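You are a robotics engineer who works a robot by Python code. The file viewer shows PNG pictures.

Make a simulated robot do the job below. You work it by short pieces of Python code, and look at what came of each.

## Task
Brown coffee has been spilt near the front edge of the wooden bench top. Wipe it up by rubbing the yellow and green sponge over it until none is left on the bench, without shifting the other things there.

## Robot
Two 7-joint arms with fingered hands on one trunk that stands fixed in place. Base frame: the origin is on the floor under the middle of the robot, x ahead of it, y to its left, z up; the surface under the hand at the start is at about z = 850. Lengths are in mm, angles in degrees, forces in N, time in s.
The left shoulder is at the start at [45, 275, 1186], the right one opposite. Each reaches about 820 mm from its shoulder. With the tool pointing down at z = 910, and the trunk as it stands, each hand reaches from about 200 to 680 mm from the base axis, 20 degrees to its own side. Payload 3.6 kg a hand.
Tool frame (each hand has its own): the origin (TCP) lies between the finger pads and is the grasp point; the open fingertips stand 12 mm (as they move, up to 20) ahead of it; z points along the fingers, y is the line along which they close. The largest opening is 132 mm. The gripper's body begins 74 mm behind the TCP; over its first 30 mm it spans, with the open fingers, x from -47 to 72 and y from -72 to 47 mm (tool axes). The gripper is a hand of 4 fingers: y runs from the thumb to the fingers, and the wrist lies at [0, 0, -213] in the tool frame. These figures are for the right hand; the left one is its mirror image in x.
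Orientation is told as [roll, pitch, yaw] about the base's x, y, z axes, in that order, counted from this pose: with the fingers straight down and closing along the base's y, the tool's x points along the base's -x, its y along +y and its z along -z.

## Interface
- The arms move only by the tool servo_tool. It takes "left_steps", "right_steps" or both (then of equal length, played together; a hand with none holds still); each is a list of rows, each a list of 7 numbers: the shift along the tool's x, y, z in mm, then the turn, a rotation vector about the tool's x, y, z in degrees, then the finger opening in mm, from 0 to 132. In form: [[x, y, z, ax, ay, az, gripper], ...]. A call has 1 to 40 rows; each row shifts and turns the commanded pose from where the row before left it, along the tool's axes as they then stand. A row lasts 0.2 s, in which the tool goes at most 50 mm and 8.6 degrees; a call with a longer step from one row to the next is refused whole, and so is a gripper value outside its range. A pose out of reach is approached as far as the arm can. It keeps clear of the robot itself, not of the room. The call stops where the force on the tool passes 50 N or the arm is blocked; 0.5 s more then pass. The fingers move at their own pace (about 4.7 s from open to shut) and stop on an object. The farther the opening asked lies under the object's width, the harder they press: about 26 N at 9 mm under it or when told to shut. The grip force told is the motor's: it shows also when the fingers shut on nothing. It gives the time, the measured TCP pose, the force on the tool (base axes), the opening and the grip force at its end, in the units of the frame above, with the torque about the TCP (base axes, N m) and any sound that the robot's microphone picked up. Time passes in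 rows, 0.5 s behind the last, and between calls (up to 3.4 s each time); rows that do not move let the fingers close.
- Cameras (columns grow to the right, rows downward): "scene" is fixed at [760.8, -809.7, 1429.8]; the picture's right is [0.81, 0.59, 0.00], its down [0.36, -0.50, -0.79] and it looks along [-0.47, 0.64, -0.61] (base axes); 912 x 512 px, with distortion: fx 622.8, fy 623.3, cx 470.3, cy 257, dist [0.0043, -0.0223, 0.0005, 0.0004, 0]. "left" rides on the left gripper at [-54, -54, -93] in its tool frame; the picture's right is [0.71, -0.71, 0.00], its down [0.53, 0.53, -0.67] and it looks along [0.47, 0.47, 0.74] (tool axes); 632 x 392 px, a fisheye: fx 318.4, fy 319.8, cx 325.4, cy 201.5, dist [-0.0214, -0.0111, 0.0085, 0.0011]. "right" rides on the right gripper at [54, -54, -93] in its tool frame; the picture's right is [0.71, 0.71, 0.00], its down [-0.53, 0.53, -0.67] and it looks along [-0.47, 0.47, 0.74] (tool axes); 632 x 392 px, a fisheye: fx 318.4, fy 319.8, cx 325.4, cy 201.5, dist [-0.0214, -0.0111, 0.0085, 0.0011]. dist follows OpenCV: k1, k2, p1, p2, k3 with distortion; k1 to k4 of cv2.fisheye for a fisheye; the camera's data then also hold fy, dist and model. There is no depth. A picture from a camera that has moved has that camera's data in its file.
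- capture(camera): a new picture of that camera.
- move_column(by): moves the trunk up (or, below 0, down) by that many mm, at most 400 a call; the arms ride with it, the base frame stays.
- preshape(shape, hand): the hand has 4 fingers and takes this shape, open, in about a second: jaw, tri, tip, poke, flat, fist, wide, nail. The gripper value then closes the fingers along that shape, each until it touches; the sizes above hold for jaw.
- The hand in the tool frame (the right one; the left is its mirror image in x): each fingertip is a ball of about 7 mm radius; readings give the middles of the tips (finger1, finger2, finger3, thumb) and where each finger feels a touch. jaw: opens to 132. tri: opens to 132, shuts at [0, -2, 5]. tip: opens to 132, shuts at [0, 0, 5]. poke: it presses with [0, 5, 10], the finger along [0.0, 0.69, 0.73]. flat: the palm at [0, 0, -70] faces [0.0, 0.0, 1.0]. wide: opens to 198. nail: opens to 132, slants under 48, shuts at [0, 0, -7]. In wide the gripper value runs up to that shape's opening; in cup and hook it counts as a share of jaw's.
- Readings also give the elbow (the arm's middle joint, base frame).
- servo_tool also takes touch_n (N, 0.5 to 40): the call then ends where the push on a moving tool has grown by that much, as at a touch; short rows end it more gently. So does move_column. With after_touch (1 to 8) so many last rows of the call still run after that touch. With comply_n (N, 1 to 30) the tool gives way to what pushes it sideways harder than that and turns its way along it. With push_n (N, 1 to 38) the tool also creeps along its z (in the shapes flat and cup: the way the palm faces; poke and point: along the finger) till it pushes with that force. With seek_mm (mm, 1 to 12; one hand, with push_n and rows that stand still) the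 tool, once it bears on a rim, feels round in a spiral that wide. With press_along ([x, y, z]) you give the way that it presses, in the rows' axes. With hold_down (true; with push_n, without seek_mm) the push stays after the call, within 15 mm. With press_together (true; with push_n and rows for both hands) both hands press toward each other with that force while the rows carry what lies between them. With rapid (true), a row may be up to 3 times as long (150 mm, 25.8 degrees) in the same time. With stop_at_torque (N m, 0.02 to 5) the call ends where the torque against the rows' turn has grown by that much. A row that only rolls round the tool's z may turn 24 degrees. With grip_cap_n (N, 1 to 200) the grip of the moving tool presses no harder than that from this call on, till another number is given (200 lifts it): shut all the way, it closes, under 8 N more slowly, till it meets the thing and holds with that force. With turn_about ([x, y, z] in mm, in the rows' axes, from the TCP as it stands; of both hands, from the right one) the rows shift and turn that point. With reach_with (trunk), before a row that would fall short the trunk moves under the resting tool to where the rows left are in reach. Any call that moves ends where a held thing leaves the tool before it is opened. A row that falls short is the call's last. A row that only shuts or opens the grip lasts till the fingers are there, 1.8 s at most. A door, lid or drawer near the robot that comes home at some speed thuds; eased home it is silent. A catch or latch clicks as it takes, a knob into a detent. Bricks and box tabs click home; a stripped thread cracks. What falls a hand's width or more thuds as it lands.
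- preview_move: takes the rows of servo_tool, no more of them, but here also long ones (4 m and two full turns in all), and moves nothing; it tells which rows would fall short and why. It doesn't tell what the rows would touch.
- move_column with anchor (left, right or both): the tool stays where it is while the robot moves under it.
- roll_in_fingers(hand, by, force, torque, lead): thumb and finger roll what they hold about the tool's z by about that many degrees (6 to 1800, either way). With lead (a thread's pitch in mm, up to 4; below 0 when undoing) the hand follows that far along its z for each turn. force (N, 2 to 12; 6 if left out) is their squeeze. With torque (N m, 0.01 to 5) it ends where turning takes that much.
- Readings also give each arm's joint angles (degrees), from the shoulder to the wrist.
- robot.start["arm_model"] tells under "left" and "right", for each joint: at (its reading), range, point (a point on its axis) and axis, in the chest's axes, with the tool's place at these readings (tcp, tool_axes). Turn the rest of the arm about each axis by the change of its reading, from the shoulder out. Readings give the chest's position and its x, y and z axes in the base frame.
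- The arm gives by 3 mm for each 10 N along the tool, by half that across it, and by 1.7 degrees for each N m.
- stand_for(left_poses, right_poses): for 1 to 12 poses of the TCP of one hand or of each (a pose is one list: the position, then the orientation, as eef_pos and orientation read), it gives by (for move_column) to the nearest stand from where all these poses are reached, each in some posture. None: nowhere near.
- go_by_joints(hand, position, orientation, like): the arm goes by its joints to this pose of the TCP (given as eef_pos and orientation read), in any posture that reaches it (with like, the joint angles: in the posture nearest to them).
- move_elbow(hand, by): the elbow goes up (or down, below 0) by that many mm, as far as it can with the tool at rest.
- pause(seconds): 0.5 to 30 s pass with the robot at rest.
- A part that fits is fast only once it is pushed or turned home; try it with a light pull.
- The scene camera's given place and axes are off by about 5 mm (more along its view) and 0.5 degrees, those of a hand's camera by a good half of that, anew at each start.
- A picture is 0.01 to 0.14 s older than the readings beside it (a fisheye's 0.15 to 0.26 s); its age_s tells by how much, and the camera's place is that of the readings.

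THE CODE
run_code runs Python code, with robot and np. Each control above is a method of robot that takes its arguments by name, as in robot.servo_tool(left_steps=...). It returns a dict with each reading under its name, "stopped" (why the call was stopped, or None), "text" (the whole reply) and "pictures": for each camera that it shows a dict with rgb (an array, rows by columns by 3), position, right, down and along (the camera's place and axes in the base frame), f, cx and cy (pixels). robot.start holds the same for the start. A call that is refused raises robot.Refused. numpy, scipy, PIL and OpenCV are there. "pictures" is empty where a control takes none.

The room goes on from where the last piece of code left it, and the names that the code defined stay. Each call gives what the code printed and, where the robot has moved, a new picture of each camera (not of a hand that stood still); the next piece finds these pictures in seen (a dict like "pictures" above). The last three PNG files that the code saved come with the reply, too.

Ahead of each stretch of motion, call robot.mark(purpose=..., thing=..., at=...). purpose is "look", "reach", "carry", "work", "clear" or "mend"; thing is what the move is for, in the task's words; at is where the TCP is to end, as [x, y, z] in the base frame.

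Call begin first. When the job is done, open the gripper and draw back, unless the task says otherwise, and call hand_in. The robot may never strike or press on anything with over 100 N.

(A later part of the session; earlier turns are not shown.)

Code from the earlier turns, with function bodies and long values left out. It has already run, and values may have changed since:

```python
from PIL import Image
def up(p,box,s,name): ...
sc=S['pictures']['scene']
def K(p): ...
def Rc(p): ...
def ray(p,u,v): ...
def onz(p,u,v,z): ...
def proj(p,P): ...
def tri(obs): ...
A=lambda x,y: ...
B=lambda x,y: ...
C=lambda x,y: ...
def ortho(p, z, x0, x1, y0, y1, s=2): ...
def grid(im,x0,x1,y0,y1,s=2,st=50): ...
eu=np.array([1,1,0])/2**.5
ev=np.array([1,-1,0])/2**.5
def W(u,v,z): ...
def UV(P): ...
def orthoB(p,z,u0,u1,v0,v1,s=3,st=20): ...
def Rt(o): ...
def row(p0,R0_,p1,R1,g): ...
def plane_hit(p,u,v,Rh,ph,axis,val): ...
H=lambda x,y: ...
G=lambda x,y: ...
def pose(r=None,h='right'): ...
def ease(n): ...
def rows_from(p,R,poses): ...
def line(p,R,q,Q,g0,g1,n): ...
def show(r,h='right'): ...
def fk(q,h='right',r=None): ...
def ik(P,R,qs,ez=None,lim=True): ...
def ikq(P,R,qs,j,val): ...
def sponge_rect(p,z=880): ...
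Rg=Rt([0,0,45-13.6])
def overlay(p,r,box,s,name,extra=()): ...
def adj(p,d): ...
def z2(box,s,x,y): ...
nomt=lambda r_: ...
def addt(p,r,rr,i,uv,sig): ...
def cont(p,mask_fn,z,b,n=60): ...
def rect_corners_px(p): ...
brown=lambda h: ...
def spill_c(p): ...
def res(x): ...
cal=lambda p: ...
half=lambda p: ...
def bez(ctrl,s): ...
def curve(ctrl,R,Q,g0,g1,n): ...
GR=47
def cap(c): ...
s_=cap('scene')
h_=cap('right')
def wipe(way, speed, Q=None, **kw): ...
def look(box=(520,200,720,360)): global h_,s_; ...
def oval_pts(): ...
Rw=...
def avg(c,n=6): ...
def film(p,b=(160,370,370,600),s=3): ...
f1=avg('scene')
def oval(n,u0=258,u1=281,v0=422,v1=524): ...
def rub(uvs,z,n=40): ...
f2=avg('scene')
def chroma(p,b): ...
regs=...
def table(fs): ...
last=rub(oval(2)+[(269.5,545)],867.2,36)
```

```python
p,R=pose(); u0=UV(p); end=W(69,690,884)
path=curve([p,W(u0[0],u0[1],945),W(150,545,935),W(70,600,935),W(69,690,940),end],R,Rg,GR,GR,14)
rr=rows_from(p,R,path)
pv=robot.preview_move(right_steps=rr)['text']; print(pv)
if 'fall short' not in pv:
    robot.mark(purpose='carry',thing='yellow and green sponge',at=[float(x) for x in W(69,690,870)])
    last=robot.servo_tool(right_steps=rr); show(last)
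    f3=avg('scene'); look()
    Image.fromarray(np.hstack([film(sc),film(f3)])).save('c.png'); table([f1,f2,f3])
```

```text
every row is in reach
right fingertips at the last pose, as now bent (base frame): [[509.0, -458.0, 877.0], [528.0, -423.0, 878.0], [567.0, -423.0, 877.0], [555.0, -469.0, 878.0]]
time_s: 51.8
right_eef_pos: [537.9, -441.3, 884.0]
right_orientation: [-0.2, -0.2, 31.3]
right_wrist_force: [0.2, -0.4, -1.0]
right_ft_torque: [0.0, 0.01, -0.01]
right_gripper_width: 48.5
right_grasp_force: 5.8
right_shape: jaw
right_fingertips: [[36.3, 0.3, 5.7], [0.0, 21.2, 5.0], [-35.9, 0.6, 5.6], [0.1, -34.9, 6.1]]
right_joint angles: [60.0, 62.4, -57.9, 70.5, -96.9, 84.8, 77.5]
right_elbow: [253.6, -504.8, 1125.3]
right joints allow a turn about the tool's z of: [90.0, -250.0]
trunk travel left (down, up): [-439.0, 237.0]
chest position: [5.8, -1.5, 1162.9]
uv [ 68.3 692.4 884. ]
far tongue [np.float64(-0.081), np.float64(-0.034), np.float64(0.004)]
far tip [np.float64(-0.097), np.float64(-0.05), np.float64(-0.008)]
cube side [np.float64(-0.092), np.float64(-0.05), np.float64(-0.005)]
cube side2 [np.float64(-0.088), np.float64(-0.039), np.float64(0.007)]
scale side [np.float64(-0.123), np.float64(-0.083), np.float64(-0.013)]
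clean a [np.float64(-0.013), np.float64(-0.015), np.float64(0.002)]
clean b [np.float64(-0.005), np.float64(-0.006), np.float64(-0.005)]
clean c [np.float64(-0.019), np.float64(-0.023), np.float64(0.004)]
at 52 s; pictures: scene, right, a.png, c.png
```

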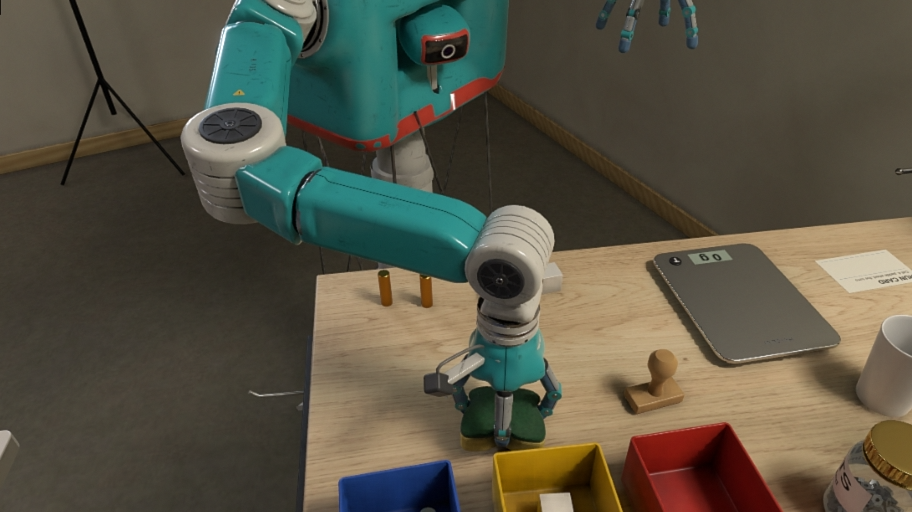

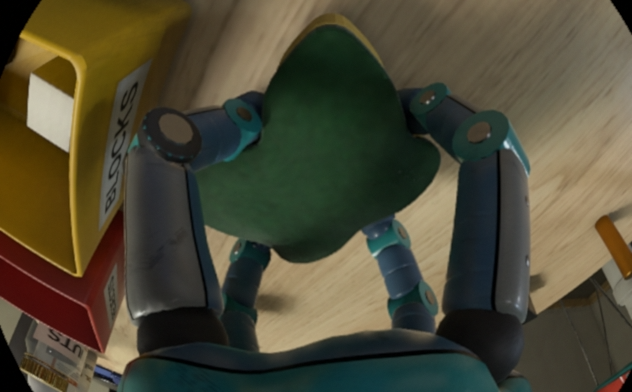

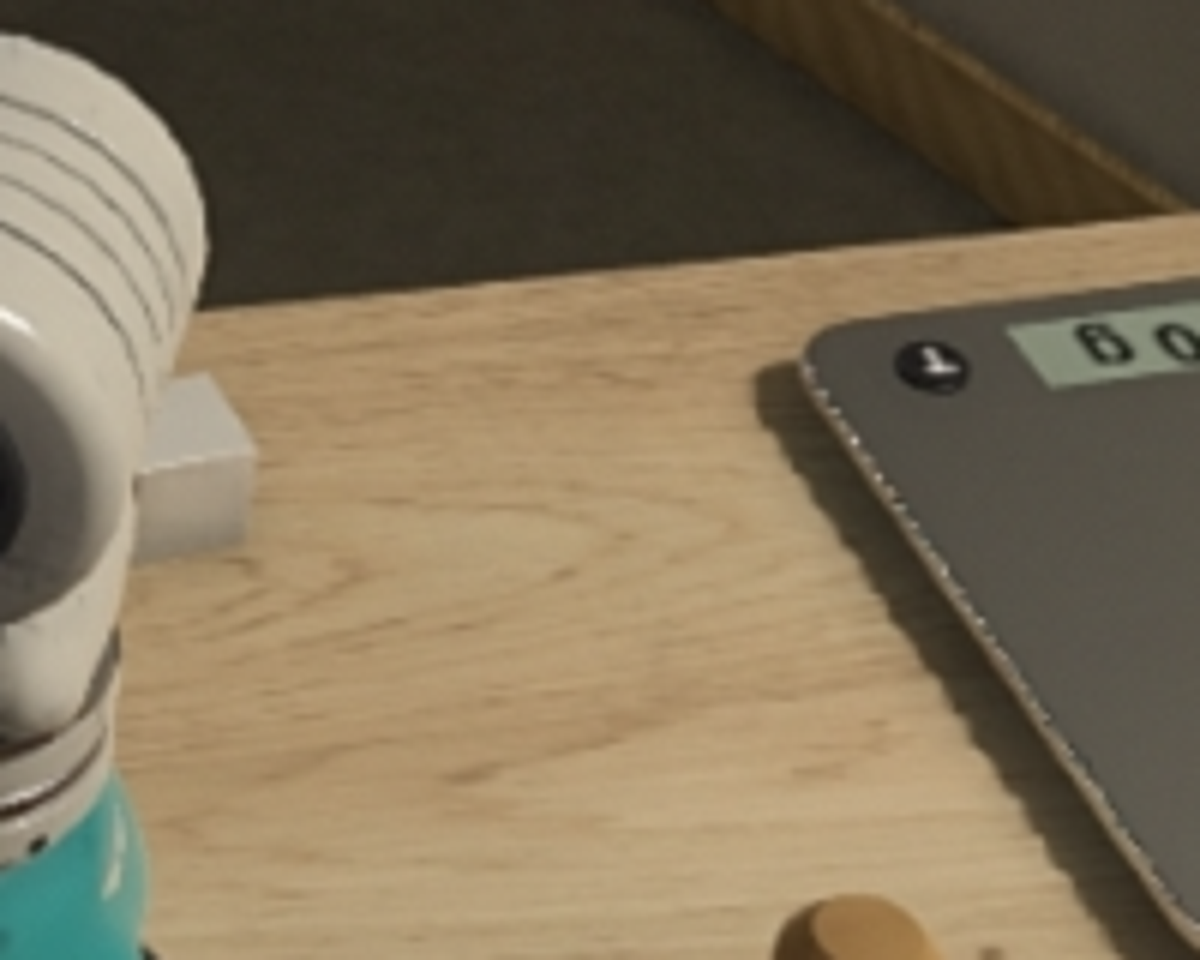

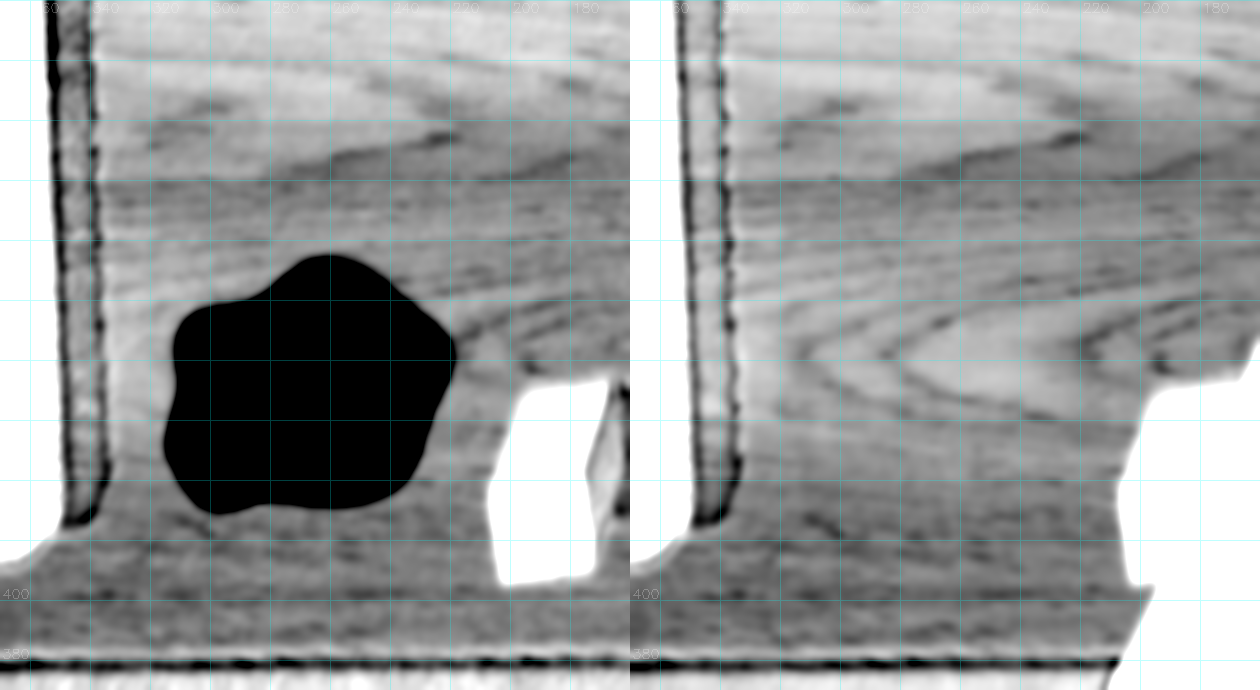

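```python
p,R=pose()
robot.mark(purpose='carry',thing='yellow and green sponge',at=[float(x) for x in W(69,689.5,871)])
last=robot.servo_tool(right_steps=rows_from(p,Rg,line(p,Rg,W(69,689.5,870.5),Rg,GR,GR,3)),touch_n=3); show(last)
robot.mark(purpose='clear',thing='yellow and green sponge',at=[float(x) for x in W(69,689.5,871)])
last=robot.servo_tool(right_steps=[[0,0,0,0,0,0,108],[0,0,0,0,0,0,108]]); show(last)
```

```text
time_s: 53.1
right_eef_pos: [536.0, -438.9, 870.4]
right_orientation: [-0.2, -0.2, 31.3]
right_wrist_force: [-0.6, -0.4, 2.0]
right_ft_torque: [-0.01, -0.02, -0.02]
right_gripper_width: 47.9
right_grasp_force: 1.8
right_shape: jaw
right_fingertips: [[34.5, -0.6, 6.1], [0.1, 20.4, 3.8], [-34.5, -0.4, 5.8], [0.8, -33.9, 6.3]]
right_joint angles: [59.0, 61.5, -58.3, 70.1, -97.6, 83.5, 77.8]
right_elbow: [253.0, -503.5, 1123.1]
right joints allow a turn about the tool's z of: [90.0, -250.0]
trunk travel left (down, up): [-439.0, 237.0]
chest position: [5.6, -1.5, 1162.9]
uv [ 68.7 689.4 870.4]
time_s: 54.5
right_eef_pos: [537.3, -436.8, 870.6]
right_orientation: [-0.2, -0.2, 31.3]
right_wrist_force: [-0.7, 0.6, 0.1]
right_mean force: [0.23, 0.18, 0.54]
right_ft_torque: [0.01, -0.01, 0.0]
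right_gripper_width: 108.5
right_grasp_force: 0.1
right_shape: jaw
right_fingertips: [[60.7, 0.3, 5.1], [-0.9, 61.1, 5.3], [-60.6, -0.4, 5.3], [-0.4, -60.3, 5.1]]
right_joint angles: [59.0, 61.5, -58.4, 70.1, -97.6, 83.4, 77.7]
right_elbow: [259.3, -502.2, 1116.8]
right joints allow a turn about the tool's z of: [90.0, -250.0]
trunk travel left (down, up): [-439.0, 237.0]
chest position: [5.8, -1.5, 1162.9]
uv [ 71.1 688.8 870.6]
at 55 s; pictures: scene, right
```

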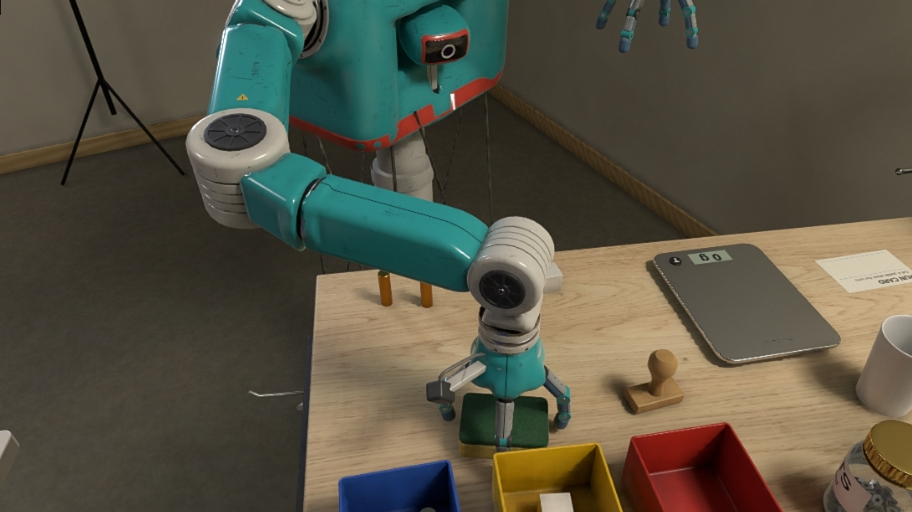

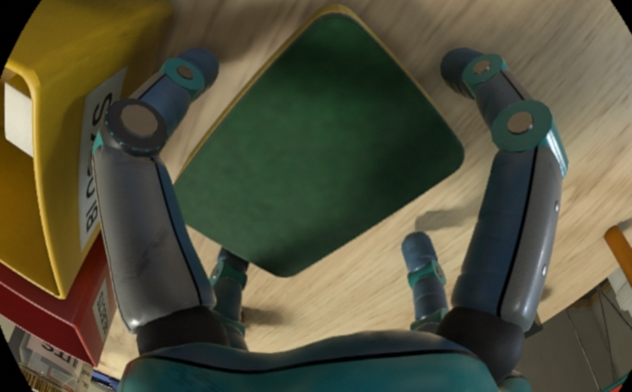

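```python
p,R=pose(); u0=UV(p); end=W(50,665,1050)
path=curve([p,W(u0[0],u0[1],990),end],R,R,108,108,9)
path=[(q,Q,108 if q[2]<960 else min(132,108+(q[2]-950)*.3)) for q,Q,_ in path]
rr=rows_from(p,R,path)
pv=robot.preview_move(right_steps=rr)['text']; print(pv)
if 'fall short' not in pv:
    robot.mark(purpose='clear',thing='yellow and green sponge',at=[float(x) for x in end])
    last=robot.servo_tool(right_steps=rr); show(last)
    f4=avg('scene'); look((440,220,740,480))
    Image.fromarray(np.hstack([film(sc),film(f4)])).save('c.png'); table([f3,f4])
    d=np.abs(f4['rgb']-sc['rgb']); Image.fromarray(np.clip(d*4,0,255).astype(np.uint8)).resize((1368,768)).save('b.png')
    print(sponge_rect(sc),sponge_rect(s_))
```

```text
every row is in reach
right fingertips at the last pose, as now bent (base frame): [[453.0, -468.0, 1044.0], [473.0, -384.0, 1043.0], [557.0, -405.0, 1044.0], [537.0, -488.0, 1044.0]]
time_s: 56.8
right_eef_pos: [505.3, -435.4, 1050.2]
right_orientation: [-0.2, -0.2, 31.3]
right_wrist_force: [-0.5, -0.3, 1.1]
right_ft_torque: [-0.04, -0.01, 0.01]
right_gripper_width: 132.1
right_grasp_force: 0.0
right_shape: jaw
right_fingertips: [[72.7, -0.3, 6.5], [-0.5, 73.1, 5.6], [-73.0, 0.6, 5.5], [-0.6, -72.8, 4.9]]
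right_joint angles: [71.7, 72.9, -52.2, 81.5, -88.3, 102.3, 83.3]
right_elbow: [234.0, -525.1, 1201.1]
right joints allow a turn about the tool's z of: [90.0, -250.0]
trunk travel left (down, up): [-439.0, 237.0]
chest position: [5.9, -1.5, 1162.9]
uv [  49.4  665.2 1050.2]
far tongue [np.float64(0.004), np.float64(0.011)]
far tip [np.float64(-0.008), np.float64(-0.005)]
cube side [np.float64(-0.005), np.float64(0.017)]
cube side2 [np.float64(0.007), np.float64(0.013)]
scale side [np.float64(-0.013), np.float64(-0.008)]
clean a [np.float64(0.002), np.float64(0.002)]
clean b [np.float64(-0.005), np.float64(-0.001)]
clean c [np.float64(0.004), np.float64(0.002)]
((65.13798522949219, 705.2670288085938), (93.44512176513672, 65.11531066894531), 13.201086044311523) ((65.08628845214844, 698.6419067382812), (92.73149108886719, 65.32195281982422), 13.284866333007812)
at 57 s; pictures: scene, right, a.png, c.png, b.png
```

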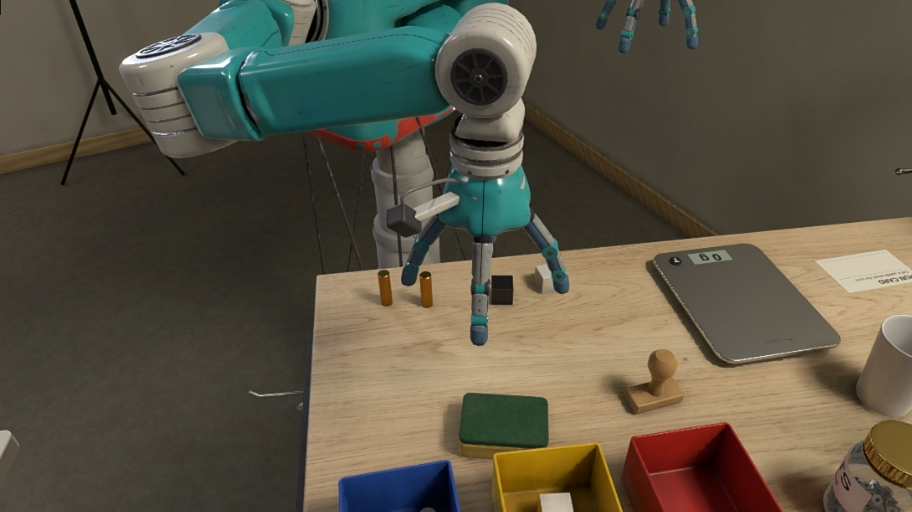

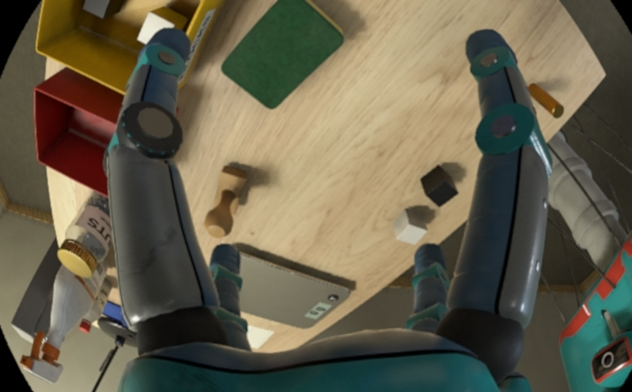

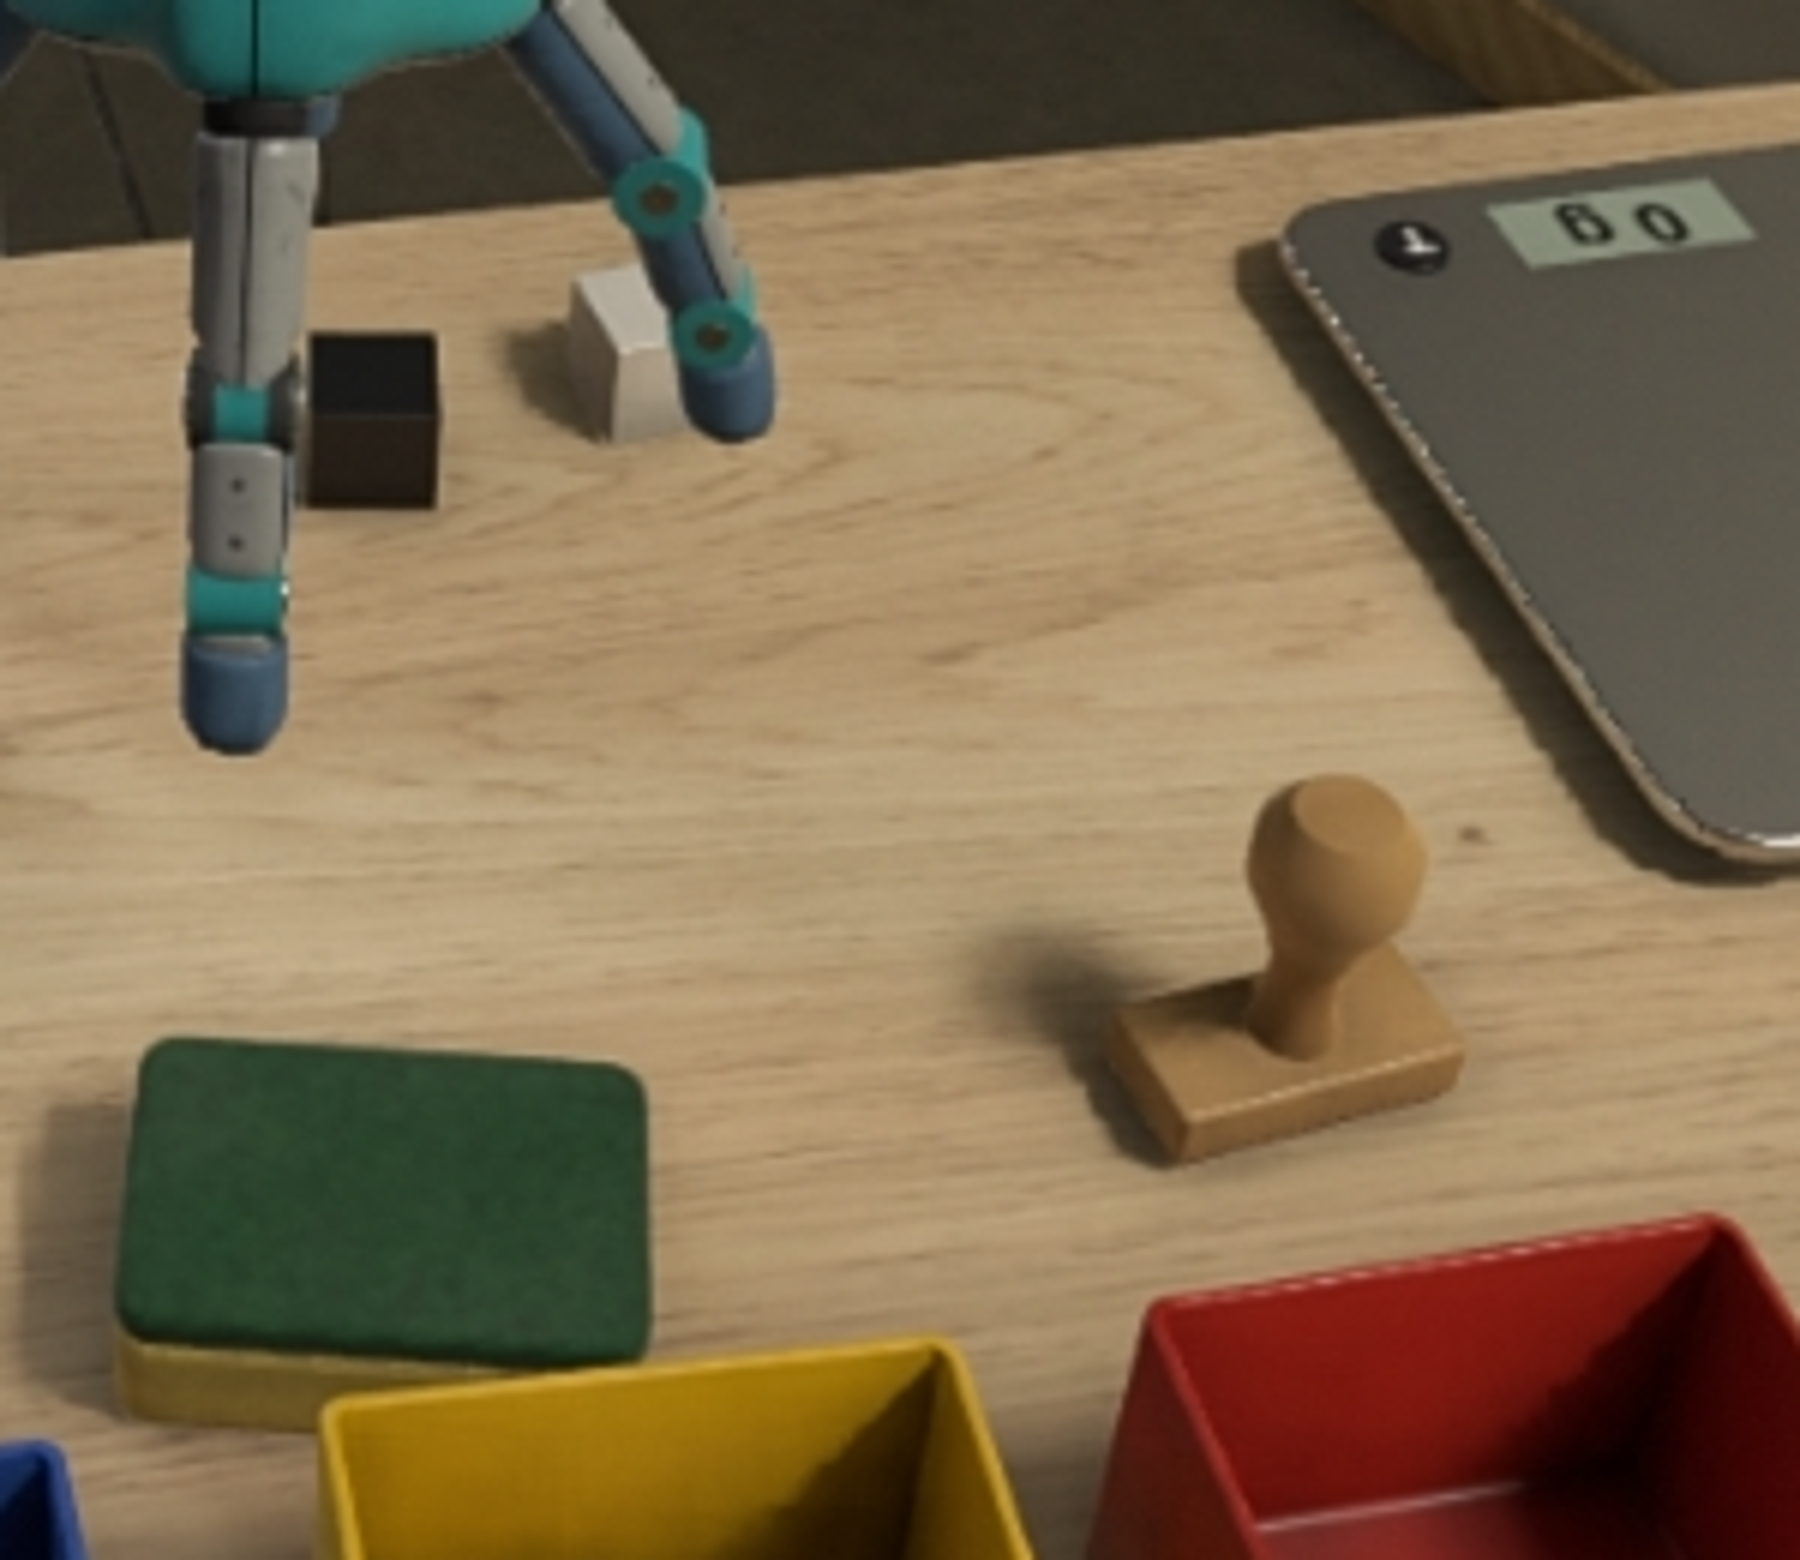

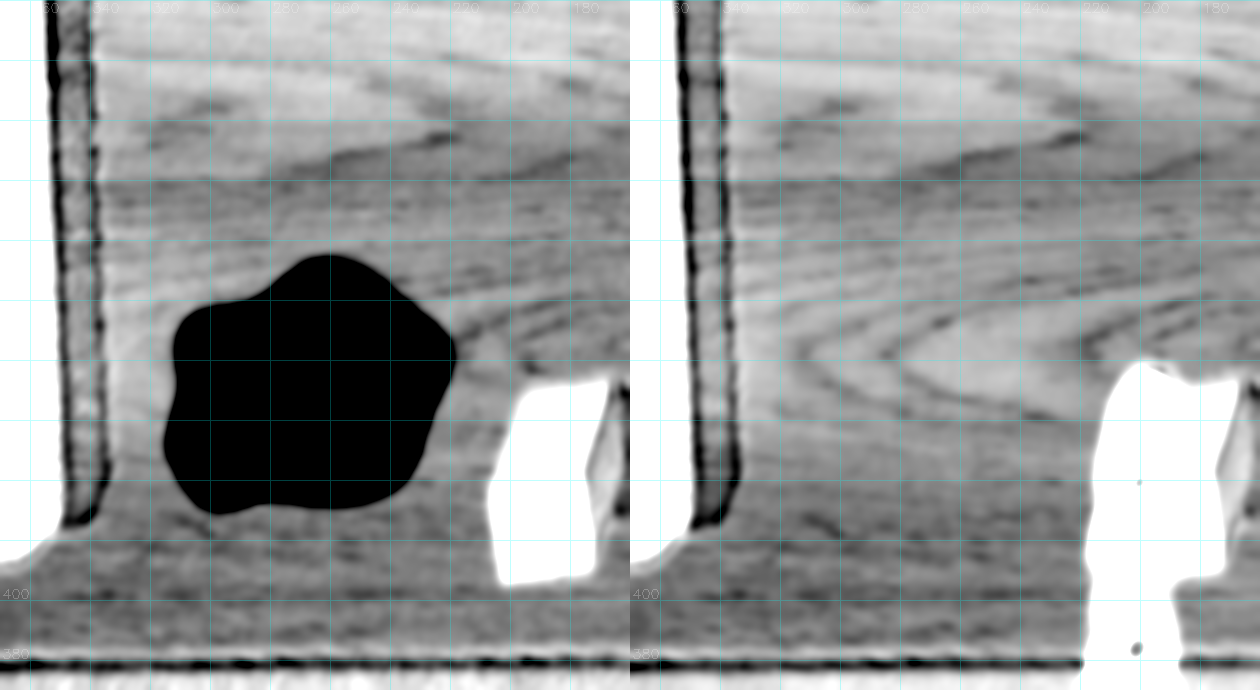

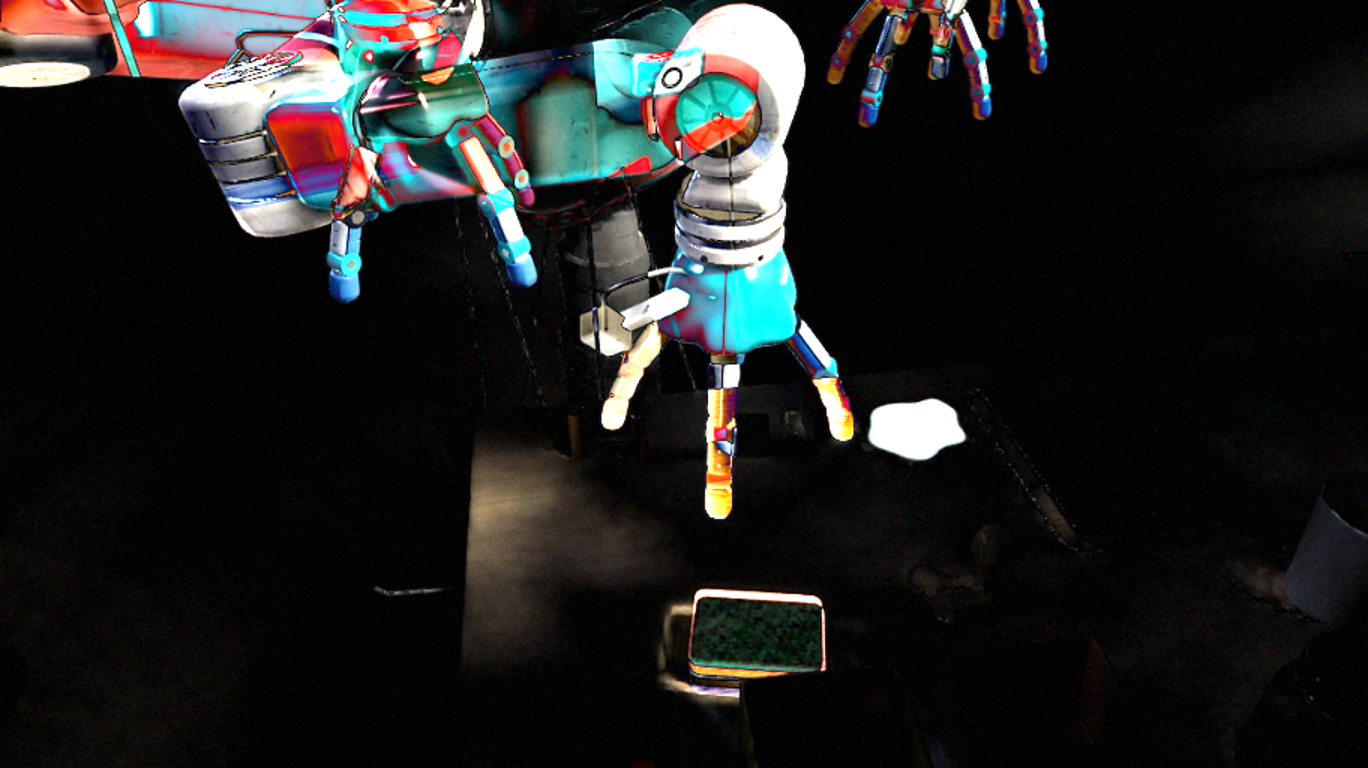

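Request:
hand_in()

```text
Handed in.
```

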